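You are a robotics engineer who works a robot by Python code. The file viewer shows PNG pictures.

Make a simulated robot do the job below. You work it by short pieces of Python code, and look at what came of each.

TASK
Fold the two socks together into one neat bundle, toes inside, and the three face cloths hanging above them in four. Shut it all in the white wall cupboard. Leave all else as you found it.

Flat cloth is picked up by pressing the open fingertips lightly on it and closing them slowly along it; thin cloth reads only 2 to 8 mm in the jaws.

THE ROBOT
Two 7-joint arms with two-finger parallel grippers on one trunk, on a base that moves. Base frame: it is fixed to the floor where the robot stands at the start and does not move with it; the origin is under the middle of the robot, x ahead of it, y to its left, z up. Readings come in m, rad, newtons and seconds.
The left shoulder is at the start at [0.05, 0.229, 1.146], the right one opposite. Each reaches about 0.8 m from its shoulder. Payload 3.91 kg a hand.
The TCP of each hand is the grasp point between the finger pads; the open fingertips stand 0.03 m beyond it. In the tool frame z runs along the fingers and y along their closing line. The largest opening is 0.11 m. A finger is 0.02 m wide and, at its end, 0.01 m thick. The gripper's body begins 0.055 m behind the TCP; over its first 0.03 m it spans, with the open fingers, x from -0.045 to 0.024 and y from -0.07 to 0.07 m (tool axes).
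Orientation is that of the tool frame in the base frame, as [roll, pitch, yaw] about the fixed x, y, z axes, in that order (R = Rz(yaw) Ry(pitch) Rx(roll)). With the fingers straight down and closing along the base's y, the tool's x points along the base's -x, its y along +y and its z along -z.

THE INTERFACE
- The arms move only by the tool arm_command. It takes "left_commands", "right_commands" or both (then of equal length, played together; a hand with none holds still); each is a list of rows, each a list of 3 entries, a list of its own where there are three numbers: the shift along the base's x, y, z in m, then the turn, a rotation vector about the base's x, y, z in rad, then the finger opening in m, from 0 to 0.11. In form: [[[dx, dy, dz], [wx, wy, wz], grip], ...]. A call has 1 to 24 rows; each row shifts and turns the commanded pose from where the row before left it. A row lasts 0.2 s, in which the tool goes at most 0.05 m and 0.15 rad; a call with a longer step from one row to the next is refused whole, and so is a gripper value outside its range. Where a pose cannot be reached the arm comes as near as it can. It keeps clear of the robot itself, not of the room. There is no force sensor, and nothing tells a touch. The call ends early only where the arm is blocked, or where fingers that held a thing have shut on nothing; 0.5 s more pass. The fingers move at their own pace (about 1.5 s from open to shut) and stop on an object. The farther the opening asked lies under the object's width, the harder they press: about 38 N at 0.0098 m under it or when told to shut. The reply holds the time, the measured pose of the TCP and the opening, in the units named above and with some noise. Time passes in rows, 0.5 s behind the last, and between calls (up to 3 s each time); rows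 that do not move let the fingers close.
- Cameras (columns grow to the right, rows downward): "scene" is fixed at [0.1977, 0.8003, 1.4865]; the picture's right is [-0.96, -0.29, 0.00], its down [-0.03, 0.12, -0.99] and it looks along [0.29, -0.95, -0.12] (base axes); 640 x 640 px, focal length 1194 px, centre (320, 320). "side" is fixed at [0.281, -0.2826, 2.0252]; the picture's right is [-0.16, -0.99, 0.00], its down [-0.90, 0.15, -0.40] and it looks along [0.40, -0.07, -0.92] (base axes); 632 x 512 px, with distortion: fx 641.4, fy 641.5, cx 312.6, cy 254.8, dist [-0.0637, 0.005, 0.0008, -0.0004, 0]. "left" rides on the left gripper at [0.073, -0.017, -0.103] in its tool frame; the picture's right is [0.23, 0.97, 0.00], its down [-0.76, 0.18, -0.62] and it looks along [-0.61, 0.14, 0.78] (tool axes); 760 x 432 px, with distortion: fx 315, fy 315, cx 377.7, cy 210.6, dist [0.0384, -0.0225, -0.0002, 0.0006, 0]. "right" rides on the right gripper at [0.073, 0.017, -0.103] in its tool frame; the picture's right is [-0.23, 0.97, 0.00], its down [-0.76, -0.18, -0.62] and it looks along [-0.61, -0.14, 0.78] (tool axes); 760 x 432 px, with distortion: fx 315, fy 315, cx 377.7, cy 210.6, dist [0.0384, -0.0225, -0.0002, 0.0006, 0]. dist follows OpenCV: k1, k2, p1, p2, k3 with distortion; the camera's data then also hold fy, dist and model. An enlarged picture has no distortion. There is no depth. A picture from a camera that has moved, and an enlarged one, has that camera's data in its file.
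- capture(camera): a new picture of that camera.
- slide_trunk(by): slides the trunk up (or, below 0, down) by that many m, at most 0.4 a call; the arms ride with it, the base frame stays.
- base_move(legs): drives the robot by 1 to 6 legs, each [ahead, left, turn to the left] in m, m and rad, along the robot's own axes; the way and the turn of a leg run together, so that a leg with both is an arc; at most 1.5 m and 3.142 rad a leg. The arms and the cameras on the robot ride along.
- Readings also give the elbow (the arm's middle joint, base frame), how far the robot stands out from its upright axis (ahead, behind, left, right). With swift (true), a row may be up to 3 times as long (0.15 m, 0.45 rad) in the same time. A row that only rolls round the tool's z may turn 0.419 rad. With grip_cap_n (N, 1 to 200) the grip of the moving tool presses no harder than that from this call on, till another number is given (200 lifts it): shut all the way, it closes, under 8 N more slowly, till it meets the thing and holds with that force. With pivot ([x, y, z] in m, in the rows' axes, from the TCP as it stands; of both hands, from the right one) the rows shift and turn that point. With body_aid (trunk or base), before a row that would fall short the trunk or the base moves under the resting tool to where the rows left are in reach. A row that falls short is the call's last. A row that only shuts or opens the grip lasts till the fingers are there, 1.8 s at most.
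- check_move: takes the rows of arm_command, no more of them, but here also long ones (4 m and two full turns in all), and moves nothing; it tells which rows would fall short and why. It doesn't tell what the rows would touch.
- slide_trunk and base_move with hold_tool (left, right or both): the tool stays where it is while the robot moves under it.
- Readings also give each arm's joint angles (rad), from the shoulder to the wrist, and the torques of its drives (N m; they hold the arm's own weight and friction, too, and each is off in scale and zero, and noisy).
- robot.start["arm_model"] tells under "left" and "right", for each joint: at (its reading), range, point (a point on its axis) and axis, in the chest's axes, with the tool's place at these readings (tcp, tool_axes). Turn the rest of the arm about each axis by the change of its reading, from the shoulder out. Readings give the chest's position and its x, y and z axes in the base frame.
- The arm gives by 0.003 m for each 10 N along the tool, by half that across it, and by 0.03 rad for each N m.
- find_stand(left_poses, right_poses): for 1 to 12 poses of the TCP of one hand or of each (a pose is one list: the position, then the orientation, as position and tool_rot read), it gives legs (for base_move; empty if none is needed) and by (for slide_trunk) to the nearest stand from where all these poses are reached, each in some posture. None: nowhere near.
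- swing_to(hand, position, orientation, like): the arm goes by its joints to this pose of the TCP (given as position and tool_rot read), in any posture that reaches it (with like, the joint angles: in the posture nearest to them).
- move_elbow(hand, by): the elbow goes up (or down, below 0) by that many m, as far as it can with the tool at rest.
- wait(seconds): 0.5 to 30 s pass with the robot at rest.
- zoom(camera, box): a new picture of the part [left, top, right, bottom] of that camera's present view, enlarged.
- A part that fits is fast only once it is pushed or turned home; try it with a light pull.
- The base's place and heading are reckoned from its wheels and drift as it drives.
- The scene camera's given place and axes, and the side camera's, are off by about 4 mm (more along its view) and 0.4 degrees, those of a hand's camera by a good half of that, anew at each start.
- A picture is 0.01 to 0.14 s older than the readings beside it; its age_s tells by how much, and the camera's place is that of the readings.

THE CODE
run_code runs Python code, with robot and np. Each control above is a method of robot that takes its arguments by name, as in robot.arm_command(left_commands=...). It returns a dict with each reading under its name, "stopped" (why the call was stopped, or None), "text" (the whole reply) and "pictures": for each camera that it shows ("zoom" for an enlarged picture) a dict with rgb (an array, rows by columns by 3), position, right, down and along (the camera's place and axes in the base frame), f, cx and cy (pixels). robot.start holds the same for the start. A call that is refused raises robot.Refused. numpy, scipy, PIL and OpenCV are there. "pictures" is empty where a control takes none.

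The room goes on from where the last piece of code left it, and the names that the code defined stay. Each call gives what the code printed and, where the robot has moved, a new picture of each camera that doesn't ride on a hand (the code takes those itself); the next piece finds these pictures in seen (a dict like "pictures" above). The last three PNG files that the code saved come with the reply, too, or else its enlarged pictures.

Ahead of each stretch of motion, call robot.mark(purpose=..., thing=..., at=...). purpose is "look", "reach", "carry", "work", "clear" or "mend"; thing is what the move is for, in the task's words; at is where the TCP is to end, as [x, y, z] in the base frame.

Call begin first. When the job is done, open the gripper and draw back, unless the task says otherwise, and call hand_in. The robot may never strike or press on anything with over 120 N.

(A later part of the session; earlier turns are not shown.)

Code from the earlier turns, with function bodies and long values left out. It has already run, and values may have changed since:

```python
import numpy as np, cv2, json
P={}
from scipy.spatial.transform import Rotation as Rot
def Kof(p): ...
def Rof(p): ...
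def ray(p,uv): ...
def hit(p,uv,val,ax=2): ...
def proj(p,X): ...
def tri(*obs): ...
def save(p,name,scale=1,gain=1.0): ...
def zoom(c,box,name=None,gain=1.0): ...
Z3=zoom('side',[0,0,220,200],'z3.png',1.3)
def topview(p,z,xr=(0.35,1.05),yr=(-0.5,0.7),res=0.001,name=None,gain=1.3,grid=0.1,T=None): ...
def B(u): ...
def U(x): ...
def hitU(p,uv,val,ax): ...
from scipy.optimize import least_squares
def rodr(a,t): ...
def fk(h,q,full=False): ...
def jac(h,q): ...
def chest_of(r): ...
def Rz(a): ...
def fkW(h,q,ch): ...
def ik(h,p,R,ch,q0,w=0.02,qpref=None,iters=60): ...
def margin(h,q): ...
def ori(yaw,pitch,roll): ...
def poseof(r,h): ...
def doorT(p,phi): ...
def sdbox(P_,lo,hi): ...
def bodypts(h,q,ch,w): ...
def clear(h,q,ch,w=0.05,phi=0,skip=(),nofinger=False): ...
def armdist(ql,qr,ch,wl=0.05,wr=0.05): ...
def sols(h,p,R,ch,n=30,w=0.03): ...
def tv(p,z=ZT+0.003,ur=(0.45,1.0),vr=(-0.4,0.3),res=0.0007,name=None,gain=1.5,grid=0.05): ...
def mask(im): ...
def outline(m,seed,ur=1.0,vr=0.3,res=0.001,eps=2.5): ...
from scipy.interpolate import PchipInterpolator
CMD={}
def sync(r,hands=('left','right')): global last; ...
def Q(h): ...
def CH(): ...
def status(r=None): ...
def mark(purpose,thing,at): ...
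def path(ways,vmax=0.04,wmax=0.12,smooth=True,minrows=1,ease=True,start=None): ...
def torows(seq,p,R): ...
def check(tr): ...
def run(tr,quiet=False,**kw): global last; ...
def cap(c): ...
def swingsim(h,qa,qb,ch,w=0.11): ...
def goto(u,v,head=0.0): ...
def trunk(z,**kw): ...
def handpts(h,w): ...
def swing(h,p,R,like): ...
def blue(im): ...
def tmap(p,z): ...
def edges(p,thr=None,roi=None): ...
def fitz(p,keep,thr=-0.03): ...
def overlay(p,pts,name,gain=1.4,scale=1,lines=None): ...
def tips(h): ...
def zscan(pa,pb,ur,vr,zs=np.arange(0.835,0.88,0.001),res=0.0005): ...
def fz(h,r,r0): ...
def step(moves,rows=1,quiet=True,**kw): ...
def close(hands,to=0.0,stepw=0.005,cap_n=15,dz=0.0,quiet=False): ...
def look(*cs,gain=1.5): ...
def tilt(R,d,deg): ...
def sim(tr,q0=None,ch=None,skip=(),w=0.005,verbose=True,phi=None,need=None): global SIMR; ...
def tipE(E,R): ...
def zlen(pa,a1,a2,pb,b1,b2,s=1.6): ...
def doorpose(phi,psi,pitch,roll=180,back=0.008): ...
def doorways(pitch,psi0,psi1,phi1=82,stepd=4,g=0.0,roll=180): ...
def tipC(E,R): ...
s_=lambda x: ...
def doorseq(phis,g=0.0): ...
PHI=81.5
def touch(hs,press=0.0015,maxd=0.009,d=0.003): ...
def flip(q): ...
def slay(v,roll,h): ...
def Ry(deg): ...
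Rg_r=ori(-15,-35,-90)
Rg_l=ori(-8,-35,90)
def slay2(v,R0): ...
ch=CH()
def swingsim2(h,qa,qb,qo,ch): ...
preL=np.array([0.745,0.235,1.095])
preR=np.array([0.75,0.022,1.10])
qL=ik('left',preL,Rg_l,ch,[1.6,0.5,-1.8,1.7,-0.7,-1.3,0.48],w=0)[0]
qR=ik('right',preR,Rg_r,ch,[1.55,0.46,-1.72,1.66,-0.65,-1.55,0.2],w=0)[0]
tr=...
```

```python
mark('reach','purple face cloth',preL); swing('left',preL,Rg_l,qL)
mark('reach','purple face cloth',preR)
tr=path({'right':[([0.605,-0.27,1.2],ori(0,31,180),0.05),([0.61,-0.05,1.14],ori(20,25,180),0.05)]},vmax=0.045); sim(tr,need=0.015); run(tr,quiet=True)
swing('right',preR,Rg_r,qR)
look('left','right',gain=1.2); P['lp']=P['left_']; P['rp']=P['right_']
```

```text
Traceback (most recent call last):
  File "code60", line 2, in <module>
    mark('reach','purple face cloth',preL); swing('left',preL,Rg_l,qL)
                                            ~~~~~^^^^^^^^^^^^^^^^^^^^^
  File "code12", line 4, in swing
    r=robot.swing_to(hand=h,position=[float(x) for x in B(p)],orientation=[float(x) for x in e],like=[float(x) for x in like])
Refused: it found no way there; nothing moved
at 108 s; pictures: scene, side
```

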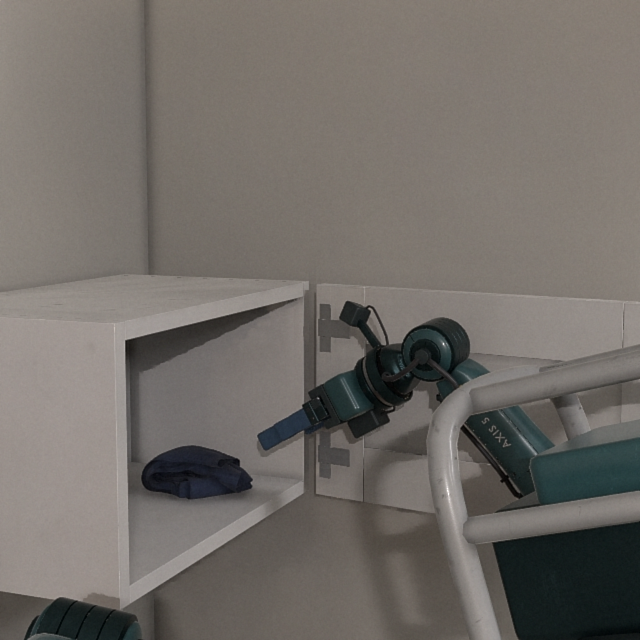

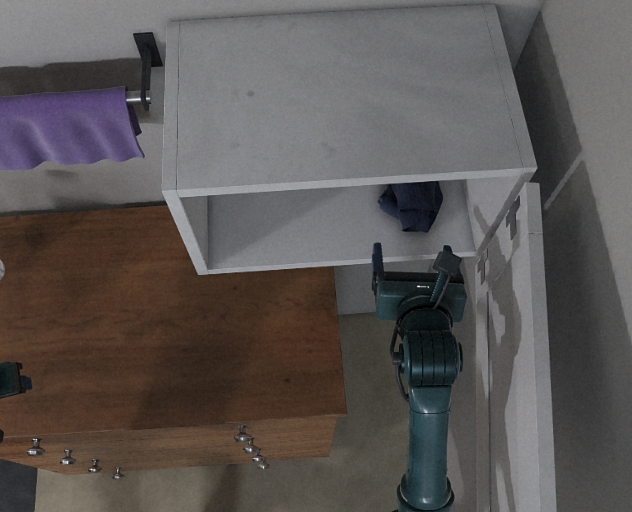

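```python
def jpath(qsd,grip,ch=None,wmax=0.135,vmax=0.046):
    """qsd {hand:[q0,q1,...]} same count -> rows by forward kinematics"""
    ch=ch or CH(); hs=list(qsd); n=len(qsd[hs[0]]); s=np.linspace(0,n-1,400)
    qq={h:PchipInterpolator(np.arange(n),np.array(qsd[h]))(s) for h in hs}
    F={h:[fkW(h,q,ch)[:2] for q in qq[h]] for h in hs}
    c=np.r_[0,np.cumsum([max(max(np.linalg.norm(F[h][i+1][0]-F[h][i][0])/vmax,np.linalg.norm(Rot.from_matrix(F[h][i+1][1]@F[h][i][1].T).as_rotvec())/wmax) for h in hs) for i in range(399)])]
    N=int(np.ceil(c[-1]))+1; idx=np.minimum(np.searchsorted(c,np.linspace(0,c[-1],N+1)[1:]),399)
    return {h:[(F[h][i][0],F[h][i][1],grip) for i in idx] for h in hs},{h:qq[h][idx] for h in hs}
ch=CH()
def straight(h,tcp,qa):
    q=np.array(qa,float); q[5]=0
    f=lambda x:np.r_[fkW(h,np.r_[x,q[4:]],ch)[0]-tcp,0.01*(x-q[:4])]
    q[:4]=least_squares(f,q[:4]).x; return q
qLm=straight('left',np.array([0.72,0.22,1.06]),(Q('left')+qL)/2); print(qLm.round(2),fkW('left',qLm,ch)[1][:,2])
trL,qq=jpath({'left':[Q('left'),qLm,qL]},0.05); sim(trL); check(trL)
print(np.array([t[0] for t in trL['left']]).round(2).T)
```

```text
[ 1.9   0.86 -1.9   1.82 -0.98  0.   -0.57] [ 0.6077 -0.7853 -0.1183]
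 sim left 32 rows err 0.0 margin 0.59 clear (0.036, 'bottle:body', 23) dq 0.12 q [ 1.39  0.6  -1.54  1.79 -0.86 -1.18  0.35] elb [0.46 0.53 1.  ]
 arms (0.3, 'cam-upper', 0)
every row is in reach
[[0.56 0.57 0.57 0.58 0.59 0.6  0.61 0.62 0.63 0.64 0.65 0.66 0.67 0.68 0.69 0.7  0.71 0.72 0.73 0.74 0.74 0.75 0.75 0.75 0.76 0.76 0.76 0.76 0.76 0.75 0.75
  0.74]
 [0.22 0.21 0.21 0.21 0.2  0.2  0.2  0.2  0.2  0.2  0.2  0.2  0.2  0.21 0.21 0.21 0.22 0.22 0.22 0.23 0.23 0.24 0.24 0.24 0.25 0.25 0.25 0.25 0.25 0.25 0.24
  0.23]
 [1.   1.   0.99 1.   1.   1.   1.   1.01 1.01 1.01 1.02 1.02 1.03 1.04 1.04 1.05 1.05 1.06 1.07 1.07 1.08 1.08 1.09 1.09 1.09 1.1  1.1  1.1  1.1  1.1  1.1
  1.1 ]]
at 108 s; pictures: scene, side
```

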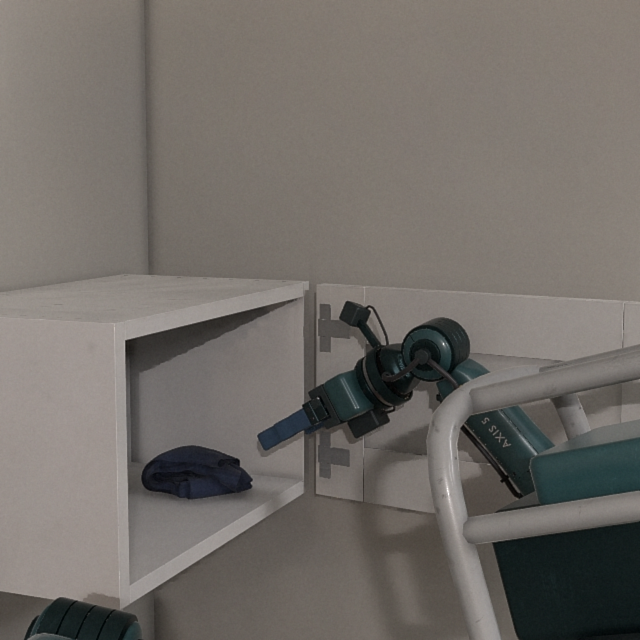

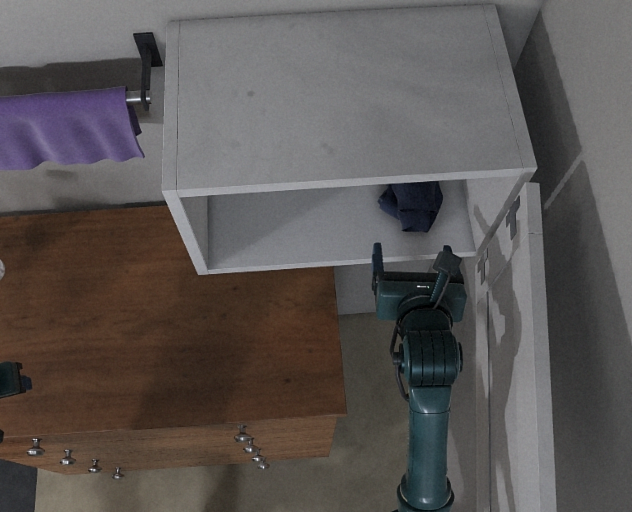

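```python
preL=np.array([0.735,0.225,1.095]); qL=ik('left',preL,Rg_l,ch,[1.7,0.5,-1.9,1.7,-0.7,-1.3,0.48],w=0)[0]
qLm=straight('left',np.array([0.68,0.21,1.06]),(Q('left')+qL)/2)
qR1=sim(path({'right':[([0.605,-0.25,1.2],ori(8,28,180),0.05)]}),verbose=False)['right']
qRm=straight('right',np.array([0.645,0.0,1.16]),(qR1+qR)/2)
qLa=straight('left',np.array([0.6,0.21,1.02]),(Q('left')*3+qL)/4); qLa=0.72*Q('left')+0.28*qLm
qLa=ik('left',[0.585,0.22,1.01],fkW('left',qLa,ch)[1],ch,qLa,w=0)[0]
qRb=(qRm+qR)/2; qRb=ik('right',[0.70,0.025,1.125],fkW('right',qRb,ch)[1],ch,qRb,w=0)[0]
qLb=(qLm+qL)/2; qLb=ik('left',[0.712,0.222,1.08],fkW('left',qLb,ch)[1],ch,qLb,w=0)[0]
qRa=(qR1+qRm)/2; qRa=ik('right',[0.61,-0.11,1.18],fkW('right',qRa,ch)[1],ch,qRa,w=0)[0]
qLc=(qLa+qLm)/2; qLc=ik('left',[0.63,0.215,1.035],fkW('left',qLc,ch)[1],ch,qLc,w=0)[0]
tr,qq=jpath({'left':[Q('left'),qLa,qLc,qLm,qLb,qL],'right':[Q('right'),qR1,qRa,qRm,qRb,qR]},0.05,wmax=0.14); sim(tr); check(tr)
print(np.array([t[0] for t in tr['right']]).round(2).T)
print(min(clear('right',q,ch,0.05,PHI)+(i,) for i,q in enumerate(qq['right'])),min(clear('left',q,ch,0.05,PHI)+(i,) for i,q in enumerate(qq['left'])))
```

```text
sim left 31 rows err 0.0 margin 0.57 clear (0.074, 'bottle:body', 22) dq 0.12 q [ 1.33  0.58 -1.48  1.82 -0.87 -1.18  0.28] elb [0.46 0.52 0.99]
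 sim right 31 rows err 0.0 margin 0.44 clear (0.024, 'door:upper', 4) dq 0.32 q [ 1.33  0.48 -1.45  1.71 -0.82 -1.47  0.03] elb [ 0.48 -0.21  0.98]
 arms (0.089, 'body-body', 30)
every row is in reach
[[ 0.64  0.63  0.62  0.61  0.6   0.6   0.6   0.6   0.6   0.61  0.61  0.62  0.62  0.63  0.63  0.64  0.64  0.65  0.66  0.66  0.67  0.68  0.69  0.7   0.71  0.71
   0.72  0.73  0.74  0.74  0.75]
 [-0.38 -0.34 -0.3  -0.27 -0.25 -0.22 -0.19 -0.17 -0.14 -0.12 -0.11 -0.1  -0.08 -0.06 -0.04 -0.02 -0.    0.01  0.02  0.02  0.02  0.02  0.02  0.02  0.03  0.02
   0.02  0.02  0.02  0.02  0.02]
 [ 1.21  1.21  1.21  1.21  1.2   1.19  1.19  1.18  1.18  1.18  1.18  1.18  1.18  1.17  1.17  1.16  1.16  1.16  1.15  1.15  1.14  1.14  1.13  1.13  1.12  1.12
   1.11  1.11  1.1   1.1   1.1 ]]
(0.024, 'door:upper', 4) (0.074, 'bottle:body', 22)
at 108 s; pictures: scene, side
```

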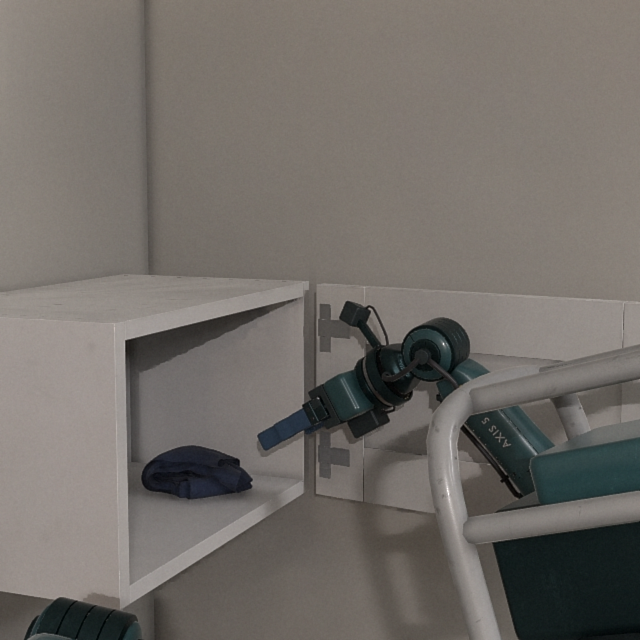

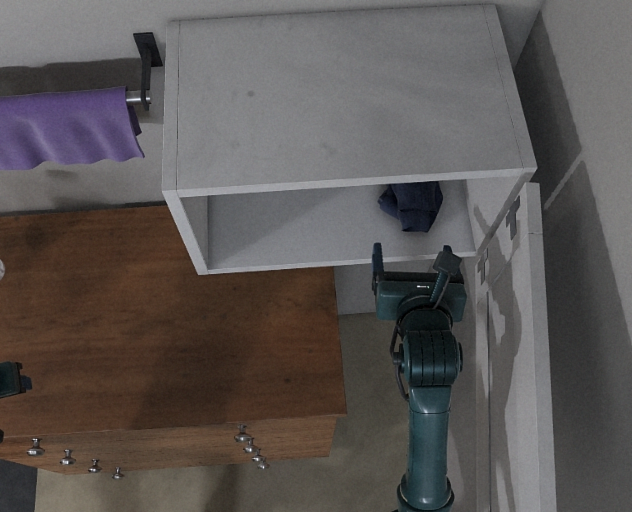

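```python
mark('reach','purple face cloth',preR)
run({h:tr[h][:23] for h in tr}); P['rs']=cap('right'); save(P['rs'],'z1.png',gain=1.2); P['ls']=cap('left')
assert Q('left')[5]<0 and Q('right')[5]<0
run({h:tr[h][23:] for h in tr}); look('left','right',gain=1.2); P['lp']=P['left_']; P['rp']=P['right_']
```

```text
t 113.6 stopped None chest [0.149 0.142 1.05 ] -0.0
  left [0.7088 0.2189 1.0757] cmd-meas [ 0.0003 -0.0001 -0.0006] [-0.001 -0.001  0.002] w 0.049 q [ 1.67  0.87 -1.77  1.94 -0.92 -0.48 -0.18] elb [0.41 0.6  1.07] tau [10.5, -0.36, 10.79, -1.09, -0.23, -0.63, 0.03]
  right [0.6912 0.0243 1.1295] cmd-meas [-0.0002  0.0002  0.0002] [-0.001  0.001  0.001] w 0.0494 q [ 1.58  0.92 -1.66  2.   -1.04 -0.78  0.28] elb [ 0.4  -0.32  1.05] tau [11.41, -0.27, 9.55, 0.6, -0.32, -0.51, 0.01]
t 115.7 stopped None chest [0.149 0.142 1.05 ] -0.0
  left [0.7346 0.2251 1.0956] cmd-meas [ 0.0004 -0.0001 -0.0006] [ 0.002 -0.003  0.001] w 0.049 q [ 1.33  0.58 -1.47  1.82 -0.86 -1.18  0.28] elb [0.46 0.52 0.99] tau [11.81, 0.54, 9.94, 0.3, -0.67, -0.12, -0.09]
  right [0.7497 0.0231 1.1002] cmd-meas [ 0.0003 -0.0011 -0.0002] [-0.002  0.003  0.   ] w 0.0494 q [ 1.36  0.48 -1.49  1.7  -0.8  -1.5   0.05] elb [ 0.48 -0.21  0.99] tau [13.15, -0.24, 8.42, 1.79, -0.7, -0.04, 0.02]
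at 116 s; pictures: scene, side, z1.png, left1.png, right1.png
```

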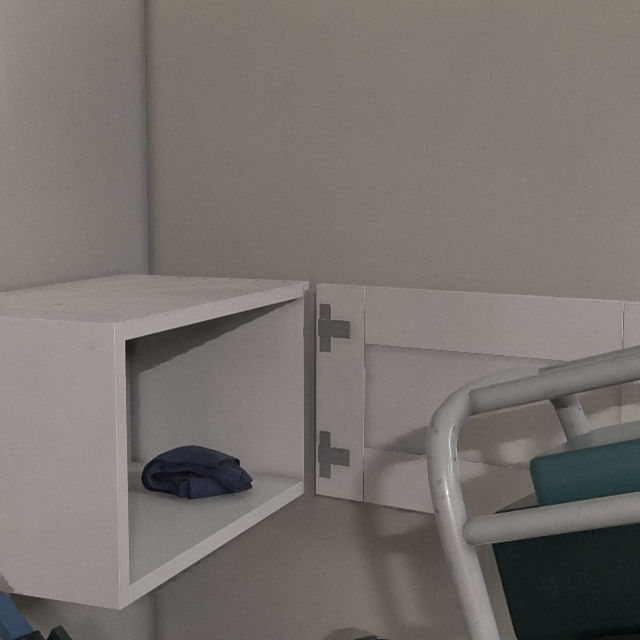

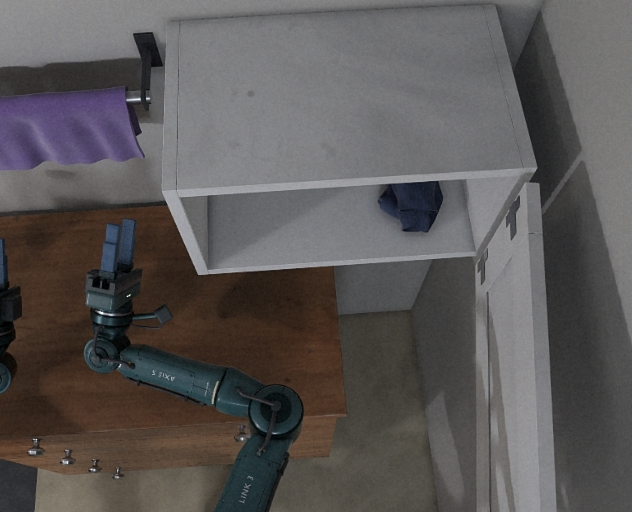

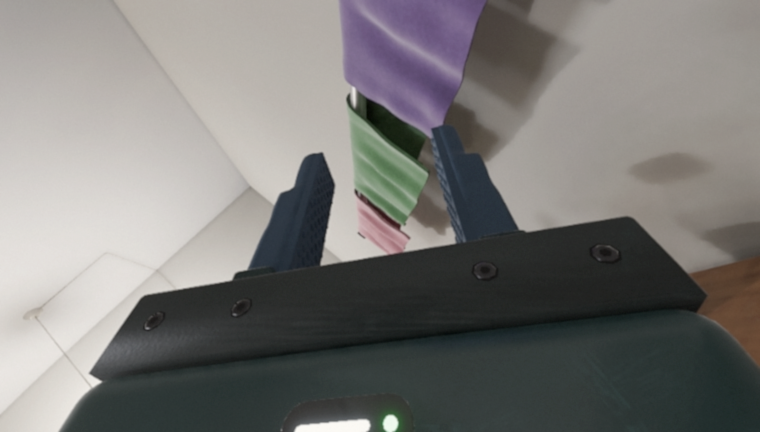

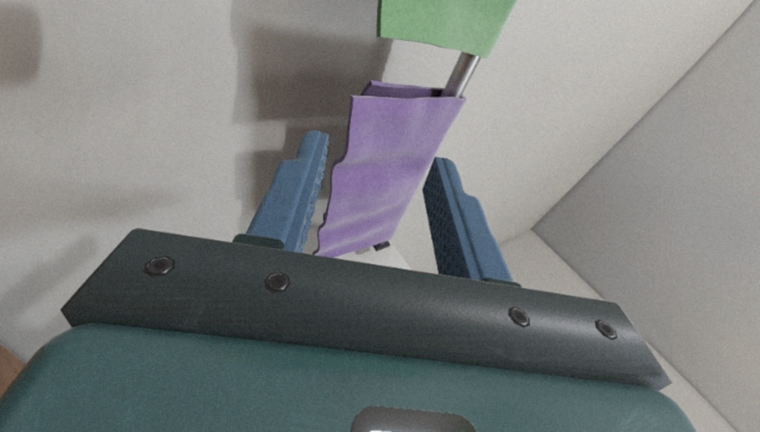

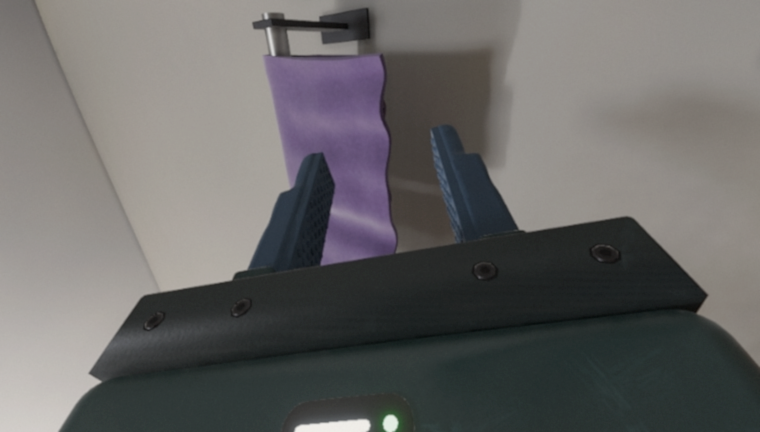

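```python
zl=zoom('left',[300,20,520,270],'z1.png',1.3); zr=zoom('right',[240,0,460,270],'z2.png',1.3); zs=zoom('side',[0,60,180,200],'z3.png',1.4)
def T(*obs):
    X,e=tri(*obs); return U(X).round(4),e
print('L corner',T((P['lp'],(352,97)),(Z3,(24,432))),T((P['lp'],(352,97)),(P['rs'],(434,137))))
print('R corner',T((P['rp'],(381,55)),(Z3,(395,405))),T((P['rp'],(381,55)),(P['lp'],(319,253))))
print('rail end',T((P['rp'],(273,14)),(Z3,(409,252))))
print('back L corner',[hitU(P['lp'],(371,81),u,0) for u in(0.89,0.90,0.91)])
print('green R corner',T((P['lp'],(382,38)),(P['rs'],(429,174))),'top',T((P['lp'],(485,56)),(P['rs'],(347,98))))
for nm,x in (('green L',(403,225)),('pink R',(410,237)),('pink L',(400,255)),('pink top R',(356,192)),('pink top L',(358,231))): print(nm,hitU(P['rs'],x,0.87,0))
```

```text
L corner (array([0.8625, 0.1953, 1.1672]), [0.0033, 0.0033]) (array([0.854 , 0.1961, 1.1692]), [0.0079, 0.0079])
R corner (array([ 0.8607, -0.0318,  1.1756]), [0.0034, 0.0034]) (array([ 0.8633, -0.0284,  1.1794]), [0.0008, 0.0008])
rail end (array([ 0.8753, -0.0714,  1.306 ]), [0.0024, 0.0024])
back L corner [array([0.89  , 0.1913, 1.2018]), array([0.9   , 0.186 , 1.2099]), array([0.91  , 0.1806, 1.218 ])]
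green R corner (array([0.8379, 0.2466, 1.1611]), [0.0025, 0.0025]) top (array([0.858 , 0.2334, 1.3051]), [0.0058, 0.0058])
green L [0.87   0.559  1.1945]
pink R [0.87   0.5976 1.1703]
pink L [0.87   0.7877 1.1806]
pink top R [0.87   0.5704 1.3303]
pink top L [0.87   0.8765 1.3427]
at 116 s; pictures: z1.png, z2.png, z3.png
```

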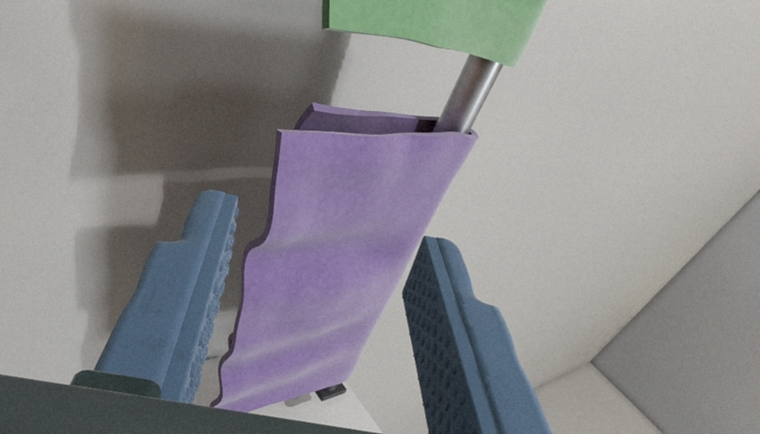

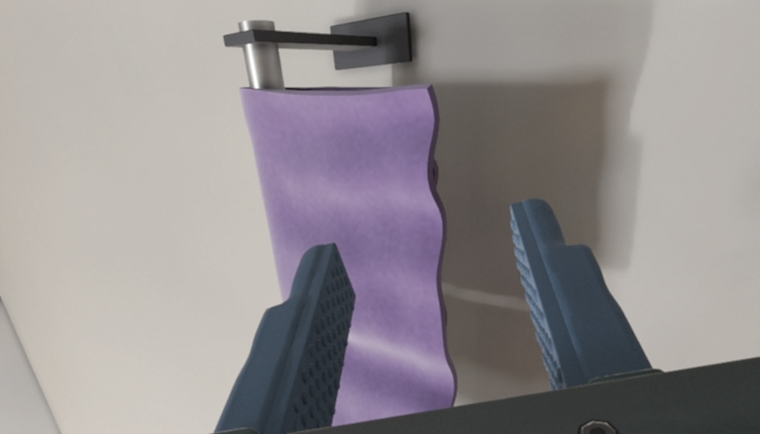

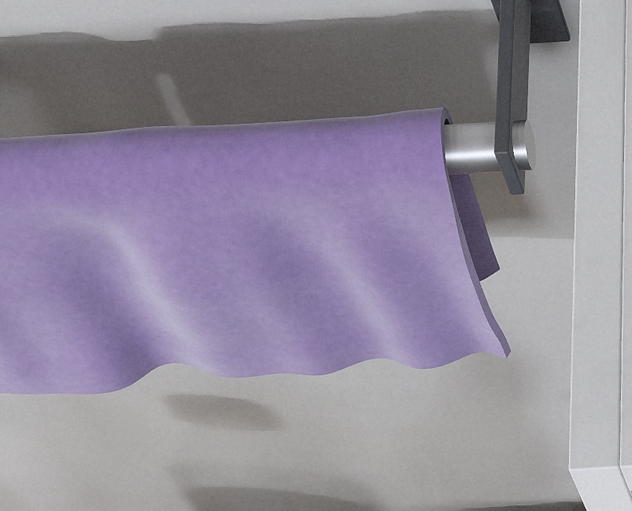

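```python
Rg_r=ori(-12,-35,-90); Rg_l=ori(-8,-35,90)
TR=np.array([0.868,-0.008,1.196]); TL=np.array([0.864,0.176,1.188])
tr=path({'right':[(tipC(TR-0.05*Rg_r[:,2],Rg_r),Rg_r,0.05)],'left':[(tipC(TL-0.05*Rg_l[:,2],Rg_l),Rg_l,0.05)]},vmax=0.03); sim(tr,need=0.012)
mark('reach','purple face cloth',tipC(TR,Rg_r)); run(tr)
P['lq']=cap('left'); P['rq']=cap('right'); save(P['lq'],'left1.png',scale=1.5,gain=1.2); save(P['rq'],'right1.png',scale=1.5,gain=1.2)
overlay(zoom('side',[0,60,200,260]),tips('right')+tips('left'),'z3.png',gain=1.4,scale=1.5)
```

```text
sim right 4 rows err 0.0 margin 0.55 clear (0.029, 'cleft:cam', 3) dq 0.08 q [ 1.46  0.47 -1.44  1.52 -0.72 -1.27  0.13] elb [ 0.48 -0.21  1.02]
 sim left 4 rows err 0.0 margin 0.74 clear (0.058, 'bottle:cam', 3) dq 0.11 q [ 1.44  0.37 -1.43  1.49 -0.81 -1.04  0.31] elb [0.49 0.47 1.01]
 arms (0.073, 'body-body', 3)
t 116.9 stopped None chest [0.149 0.142 1.05 ] -0.0
  left [0.7989 0.1851 1.143 ] cmd-meas [ 0.0002  0.0001 -0.0009] [-0.    -0.003  0.001] w 0.049 q [ 1.42  0.37 -1.41  1.49 -0.81 -1.02  0.29] elb [0.49 0.47 1.01] tau [14.14, -0.06, 10.08, -0.12, -0.5, -0.11, -0.02]
  right [0.8039 0.0054 1.1508] cmd-meas [ 0.      0.0003 -0.0007] [-0.001  0.005  0.003] w 0.0494 q [ 1.45  0.47 -1.43  1.52 -0.73 -1.26  0.12] elb [ 0.48 -0.21  1.02] tau [15.0, -0.4, 8.92, 1.25, -0.64, -0.04, -0.06]
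at 117 s; pictures: scene, side, left1.png, right1.png, z3.png
```

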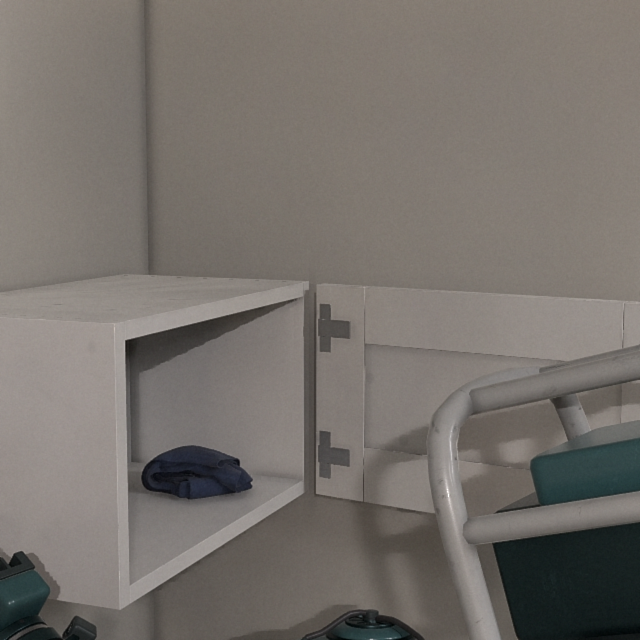

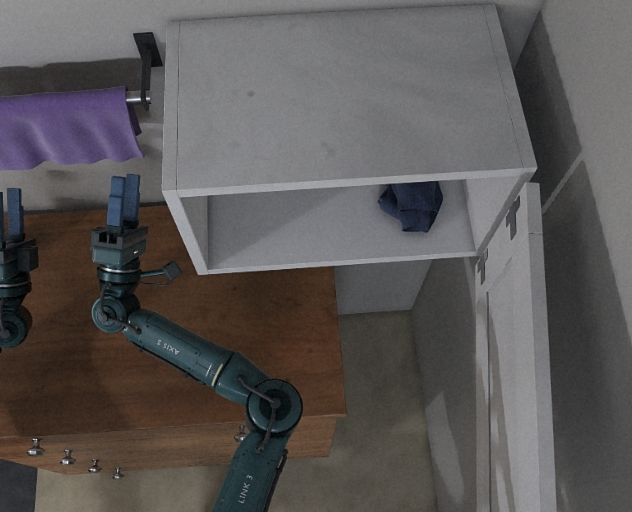

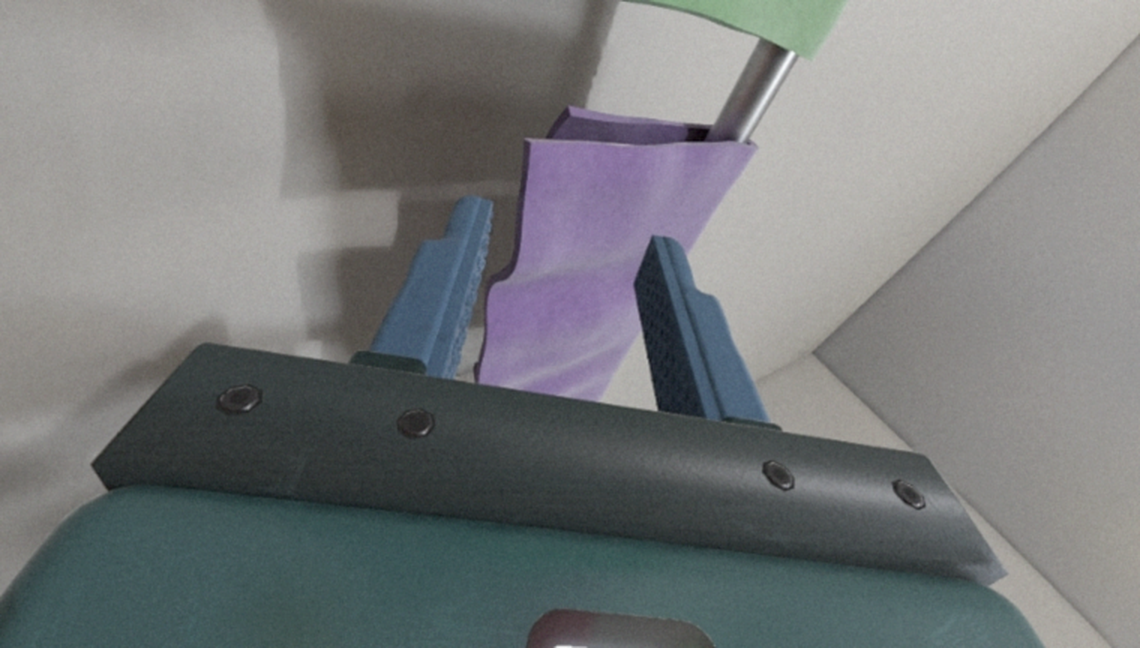

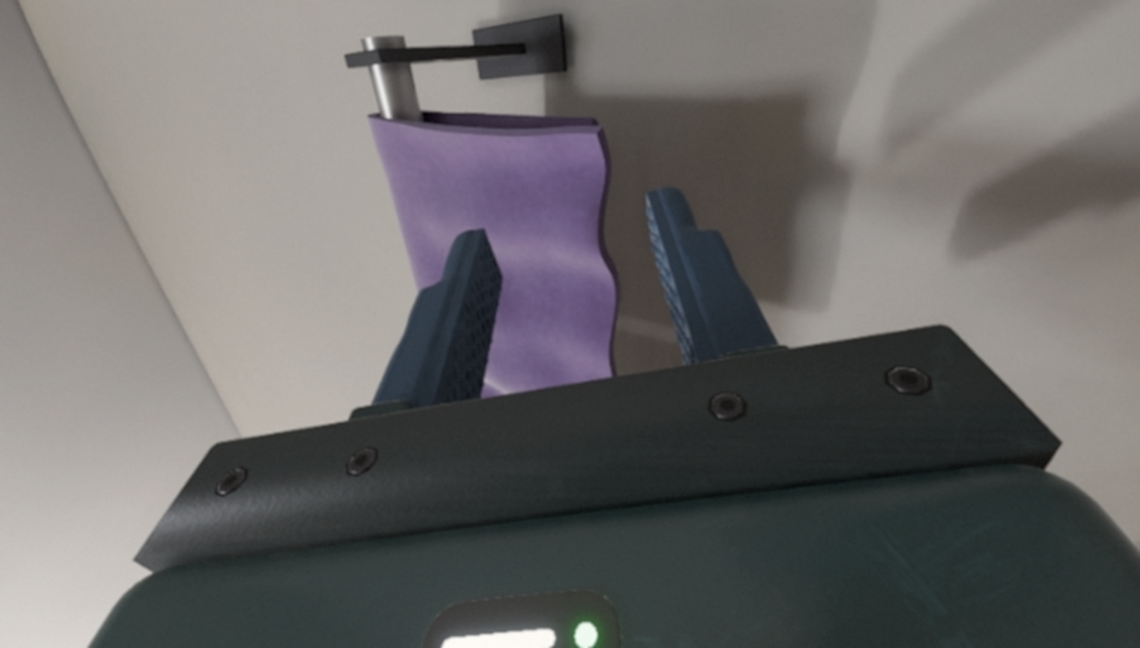

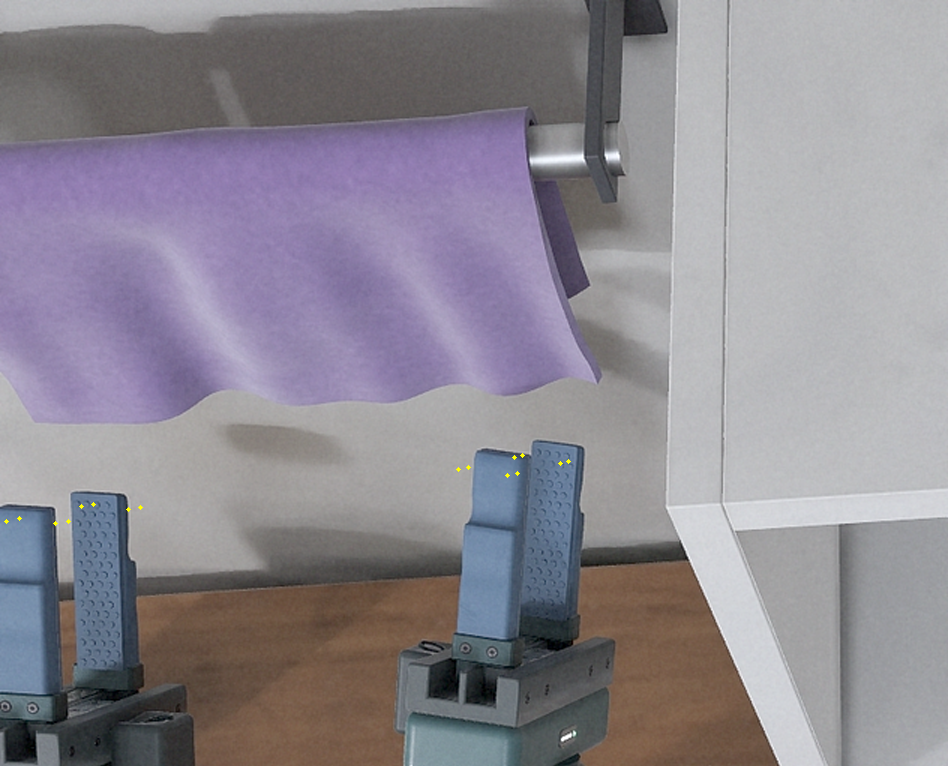

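```python
f15=lambda x:((x[0]+0.5)/1.5-0.5,(x[1]+0.5)/1.5-0.5)
def shifted(p,d):
    q=dict(p); q['position']=np.array(p['position'])+B(d); return q
print('L',T((P['lp'],(352,97)),(P['lq'],f15((530,141)))),T((P['lq'],f15((530,141))),(shifted(Z3,[-0.007,-0.0045,0]),(24,432))))
print('R',T((P['rp'],(380,56)),(P['rq'],f15((597,133)))),T((P['rq'],f15((597,133))),(shifted(Z3,[-0.008,0.006,0]),(395,405))))
print('back L',T((P['lp'],(372,82)),(P['lq'],f15((571,109)))),'back R',T((P['rq'],f15((596,120))),(shifted(Z3,[-0.008,0.006,0]),(387,343))))
for x in [(380,404),(360,408),(340,414),(320,411)]: print(hitU(shifted(Z3,[-0.008,0.006,0]),x,1.175,2))
for x in [(45,433),(70,433),(100,432)]: print(hitU(shifted(Z3,[-0.007,-0.0045,0]),x,1.169,2))
```

```text
L (array([0.8641, 0.1914, 1.1668]), [0.0001, 0.0001]) (array([0.859 , 0.1953, 1.1634]), [0.001, 0.001])
R (array([ 0.853 , -0.028 ,  1.1714]), [0.0002, 0.0002]) (array([ 0.8549, -0.0281,  1.1724]), [0.0003, 0.0003])
back L (array([0.8976, 0.1866, 1.209 ]), [0.0003, 0.0003]) back R (array([ 0.8867, -0.0276,  1.1941]), [0.0001, 0.0001])
[ 0.8547 -0.0196  1.175 ]
[ 0.8527 -0.0072  1.175 ]
[0.8492 0.0051 1.175 ]
[0.8524 0.0177 1.175 ]
[0.8541 0.1803 1.169 ]
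[0.8529 0.1646 1.169 ]
[0.8522 0.1459 1.169 ]
at 117 s; pictures: none, as the robot has not moved
```

```python
TR=np.array([0.858,-0.009,1.193]); TL=np.array([0.861,0.176,1.185])
tr=path({'right':[(tipC(TR,Rg_r),Rg_r,0.05)],'left':[(tipC(TL,Rg_l),Rg_l,0.05)]},vmax=0.018); sim(tr,need=0.01)
mark('reach','purple face cloth',tipC(TR,Rg_r)); run(tr,quiet=True)
a=cap('left'); b=cap('right'); save(np.hstack([a['rgb'][:300,200:560],b['rgb'][:300,200:560]]),'z1.png',scale=1.6,gain=1.2)
close(['left','right'],stepw=0.009,cap_n=15)
a=cap('left'); b=cap('right'); save(np.hstack([a['rgb'][:300,200:560],b['rgb'][:300,200:560]]),'z2.png',scale=1.6,gain=1.2)
zoom('side',[0,60,200,260],'z3.png',1.4);
```

```text
sim right 4 rows err 0.0 margin 0.77 clear (0.018, 'cleft:cam', 3) dq 0.05 q [ 1.5   0.43 -1.41  1.38 -0.71 -1.15  0.15] elb [ 0.49 -0.2   1.03]
 sim left 4 rows err 0.0 margin 0.69 clear (0.041, 'bottle:cam', 3) dq 0.07 q [ 1.48  0.28 -1.4   1.28 -0.81 -0.92  0.36] elb [0.5  0.44 1.03]
 arms (0.074, 'body-body', 0)
t 121.9 stopped None chest [0.149 0.142 1.05 ] -0.0
  left [0.8368 0.1792 1.1687] cmd-meas [-0.0001  0.0002 -0.0009] [-0.    -0.003  0.002] w 0.0034 q [ 1.48  0.28 -1.39  1.29 -0.82 -0.91  0.35] elb [0.5  0.44 1.03] tau [14.46, 0.02, 9.51, 0.12, -0.54, -0.24, -0.04]
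  right [ 0.8344 -0.0038  1.1759] cmd-meas [-0.0005 -0.0001 -0.0001] [0.001 0.005 0.003] w 0.0106 q [ 1.51  0.43 -1.42  1.37 -0.7  -1.16  0.16] elb [ 0.49 -0.2   1.04] tau [15.3, -0.61, 8.49, 0.98, -0.67, -0.13, -0.02]
at 122 s; pictures: scene, side, z1.png, z2.png, z3.png
```

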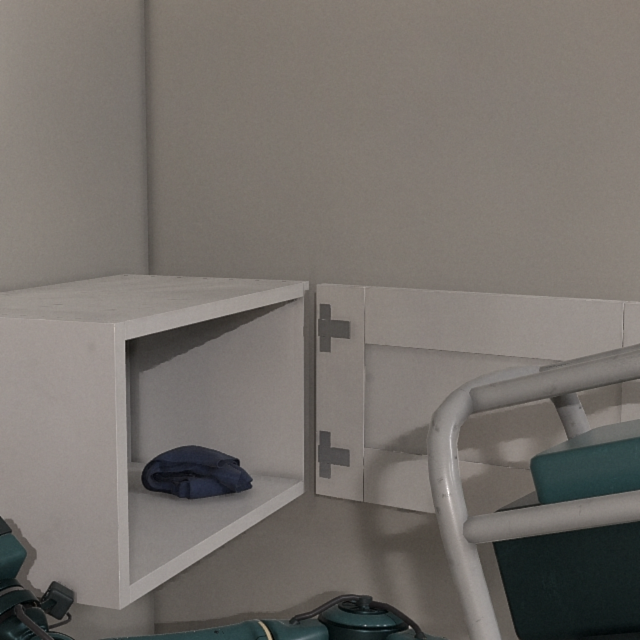

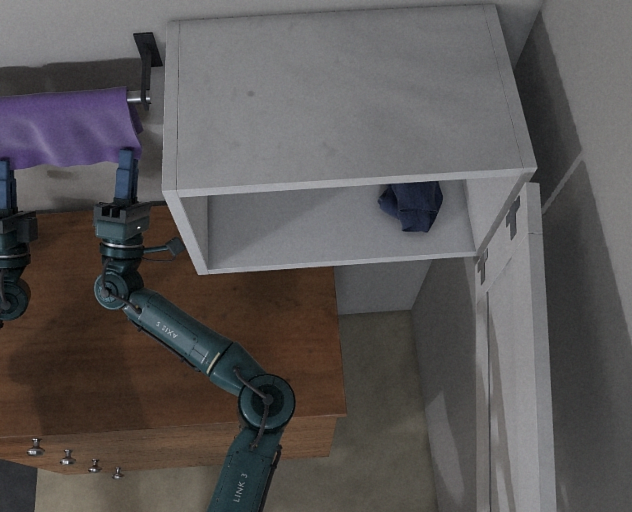

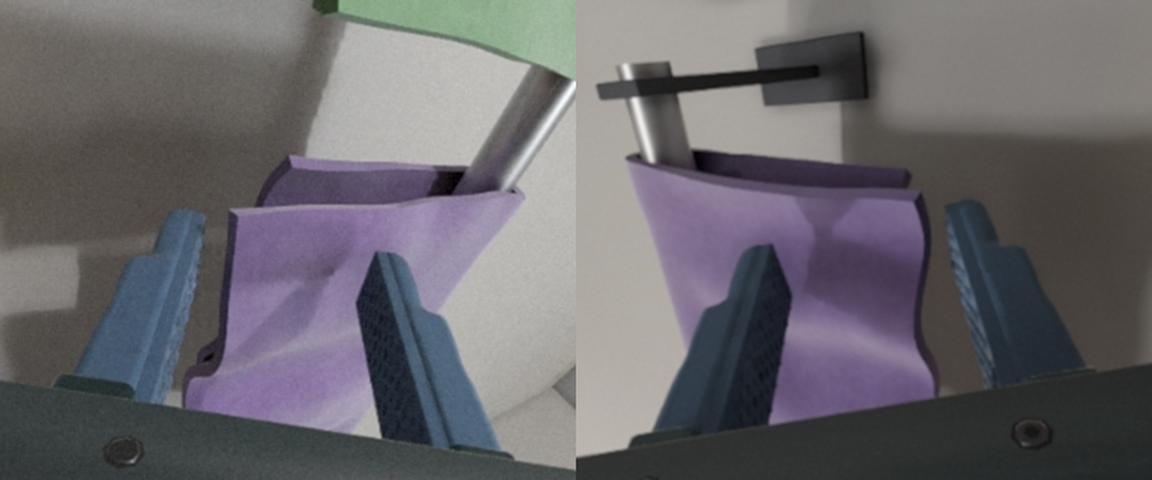

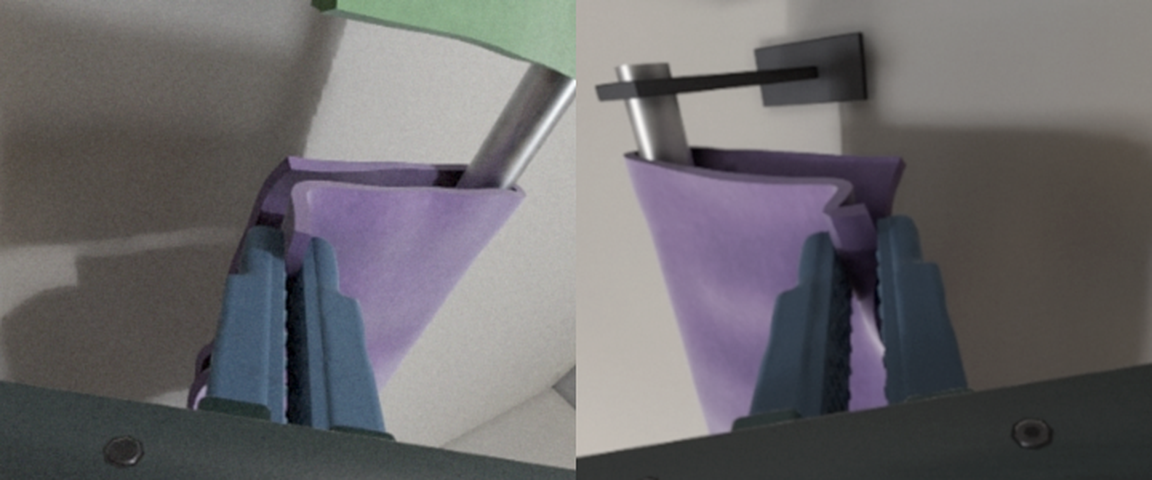

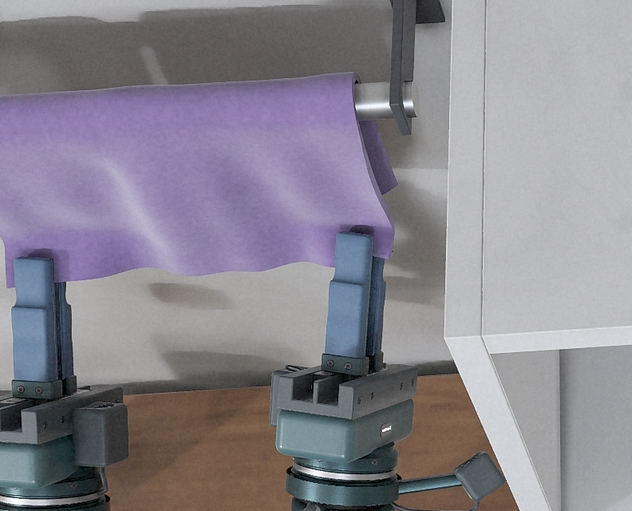

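```python
zoom('right',[310,90,450,230],'z1.png',1.7); zoom('left',[310,90,450,230],'z2.png',1.7); zoom('side',[100,125,160,185],'z3.png',1.6);
```

```text
at 122 s; pictures: z1.png, z2.png, z3.png
```

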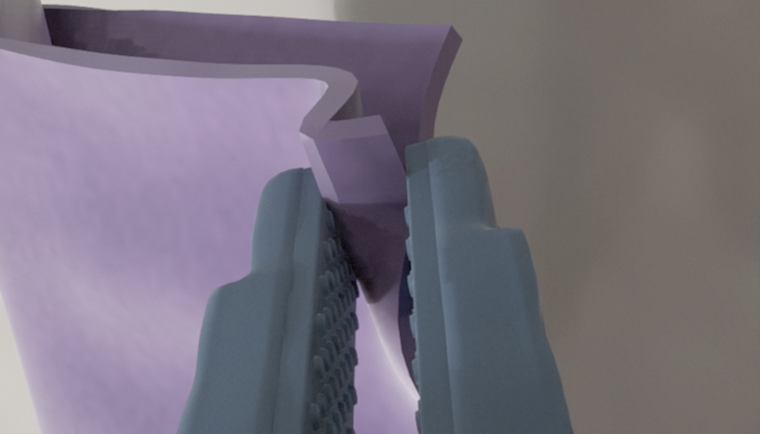

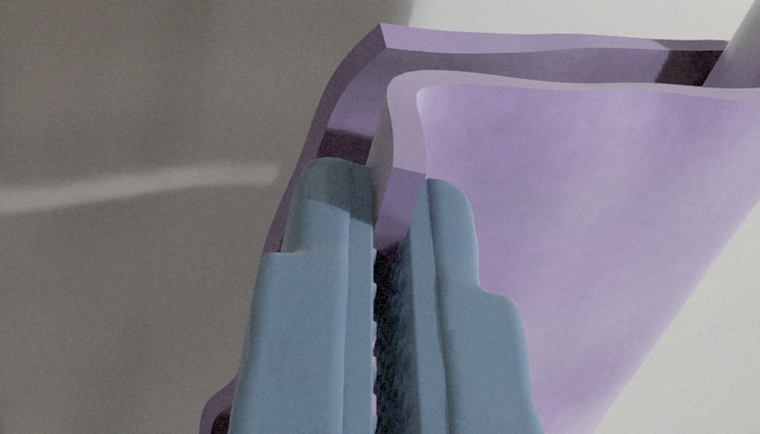

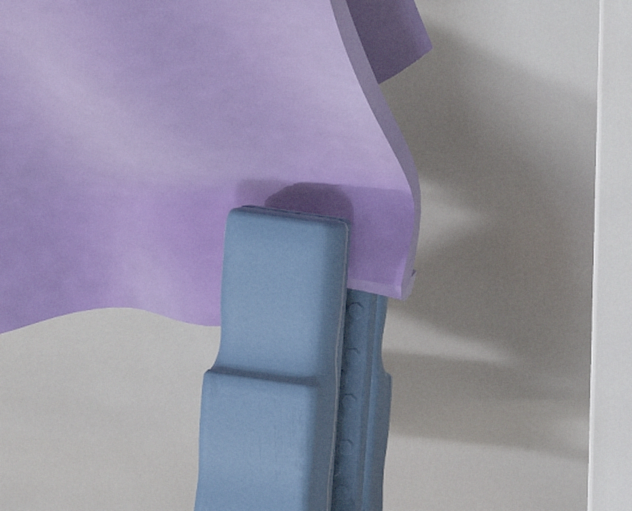

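```python
def two(E,rot,sp,Rr=None,Rl=None,g=0.0,dl=(0,0,0)):
    """E: right tip centre; left is sp further left"""
    a=Ry(rot)@(Rg_r if Rr is None else Rr); b=Ry(rot)@(Rg_l if Rl is None else Rl)
    return (tipC(E,a),a,g),(tipC(np.array(E)+[0,sp,0]+np.array(dl),b),b,g)
def twopath(L_,**kw): return path({'right':[x[0] for x in L_],'left':[x[1] for x in L_]},**kw)
SP=0.187
tr=twopath([two([0.805,-0.003,1.215],12,SP,dl=(0,0,-0.004)),two([0.74,0.005,1.25],35,SP),two([0.68,0.012,1.255],55,SP),two([0.655,0.015,1.215],68,SP),two([0.665,0.015,1.16],76,SP)],vmax=0.028,wmax=0.11); sim(tr,need=0.01)
mark('carry','purple face cloth',tr['right'][-1][0]); run(tr); look('left','right',gain=1.2); zoom('side',[0,180,220,420],'z3.png',1.4);
```

```text
sim right 15 rows err 0.0 margin 0.0 clear (0.019, 'cleft:cam', 0) dq 0.17 q [ 1.91  0.45 -1.12  1.78  1.06 -1.99 -0.56] elb [ 0.47 -0.21  1.15]
 sim left 15 rows err 0.0 margin 0.17 clear (0.052, 'bottle:cam', 0) dq 0.21 q [ 1.82  0.39 -1.    1.77  1.1  -1.83 -0.36] elb [0.48 0.47 1.13]
 arms (0.077, 'body-body', 0)
t 125.4 stopped None chest [0.149 0.142 1.05 ] -0.0
  left [0.6422 0.2055 1.1794] cmd-meas [ 0.0002 -0.      0.    ] [0.004 0.003 0.003] w 0.0034 q [ 1.88  0.43 -1.08  1.77  1.16 -1.76 -0.33] elb [0.47 0.48 1.15] tau [10.76, 0.22, 8.54, -1.99, -0.53, 0.3, -0.05]
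  right [0.6423 0.0201 1.1792] cmd-meas [ 0.0002 -0.     -0.    ] [0.001 0.003 0.001] w 0.0101 q [ 2.1   0.51 -1.36  1.78  1.23 -1.83 -0.48] elb [ 0.44 -0.22  1.19] tau [10.72, -0.5, 7.63, -2.74, -0.7, 0.11, -0.01]
at 126 s; pictures: scene, side, left1.png, right1.png, z3.png
```

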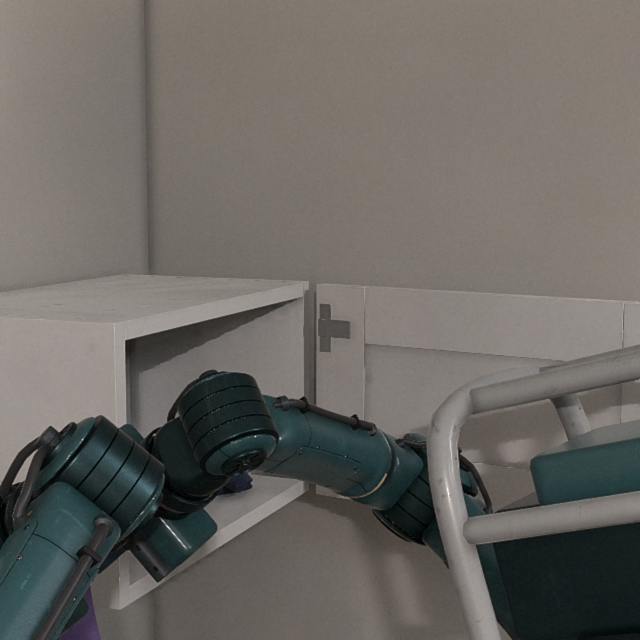

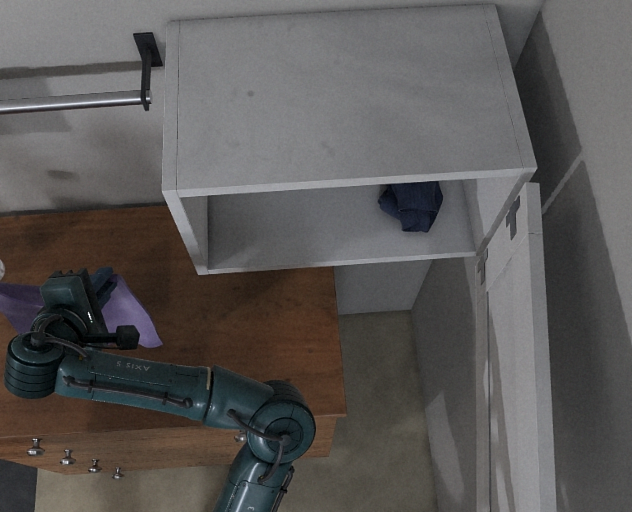

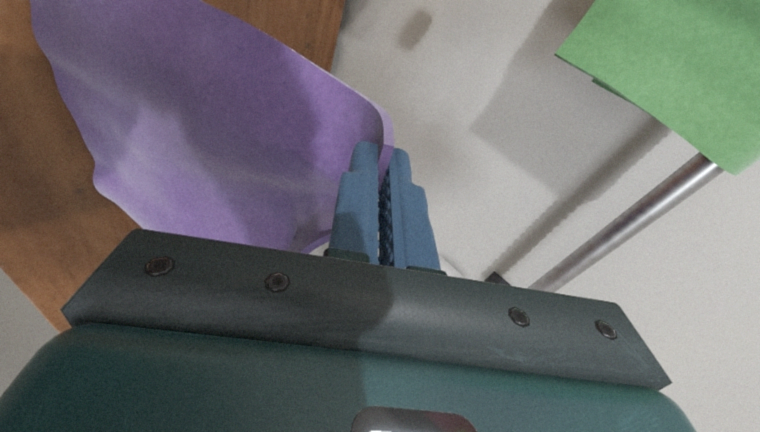

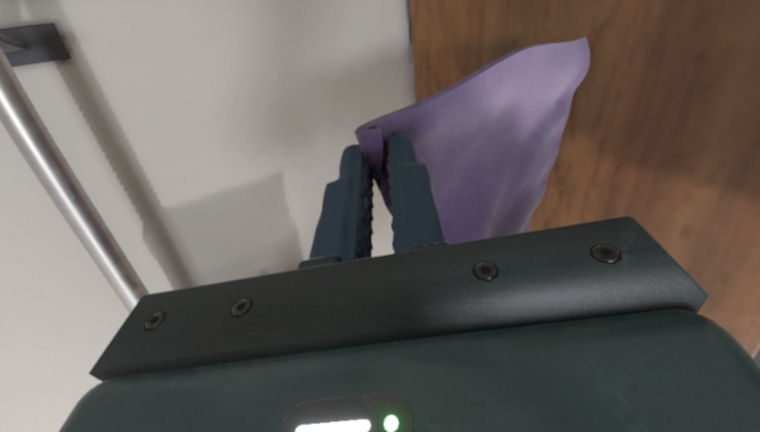

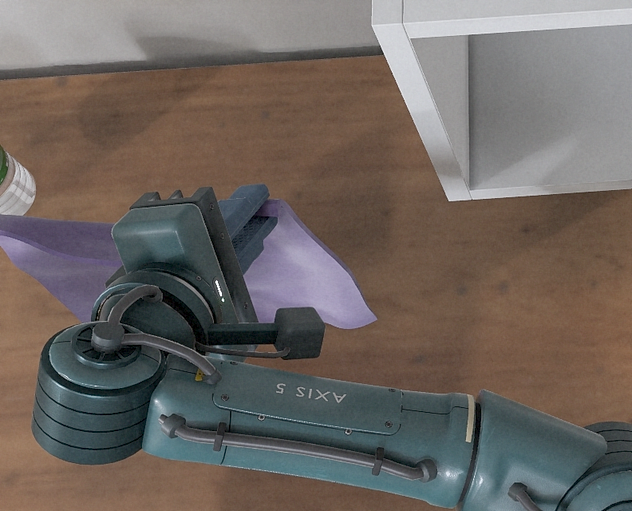

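```python
zz=zoom('side',[0,180,220,420])
print('BR corner',T((P['right_'],(587,37)),(shifted(zz,[-0.006,0.005,0]),(378,319))),T((P['right_'],(587,37)),(P['left_'],(95,185))))
print('tipsR',CMD['right'][0]+0.03*CMD['right'][1][:,2])
for z in (0.90,0.92,0.94): print(z,hitU(P['right_'],(587,37),z,2),hitU(P['left_'],(32,0),z,2),hitU(P['left_'],(60,110),z,2),hitU(P['left_'],(95,185),z,2),hitU(P['right_'],(560,150),z,2))
```

```text
BR corner (array([ 0.6376, -0.0242,  0.9958]), [0.0089, 0.0089]) (array([ 0.6312, -0.0067,  0.9233]), [0.0417, 0.0417])
tipsR [0.665 0.015 1.16 ]
0.9 [ 0.6834 -0.0147  0.9   ] [0.5991 0.1672 0.9   ] [0.5917 0.0831 0.9   ] [ 0.5943 -0.0048  0.9   ] [0.6889 0.0901 0.9   ]
0.92 [ 0.6757 -0.016   0.92  ] [0.5964 0.1747 0.92  ] [0.5895 0.0958 0.92  ] [0.5919 0.0134 0.92  ] [0.6809 0.0828 0.92  ]
0.94 [ 0.668  -0.0172  0.94  ] [0.5937 0.1822 0.94  ] [0.5872 0.1086 0.94  ] [0.5895 0.0316 0.94  ] [0.6728 0.0755 0.94  ]
at 129 s; pictures: 214_zoom.png
```

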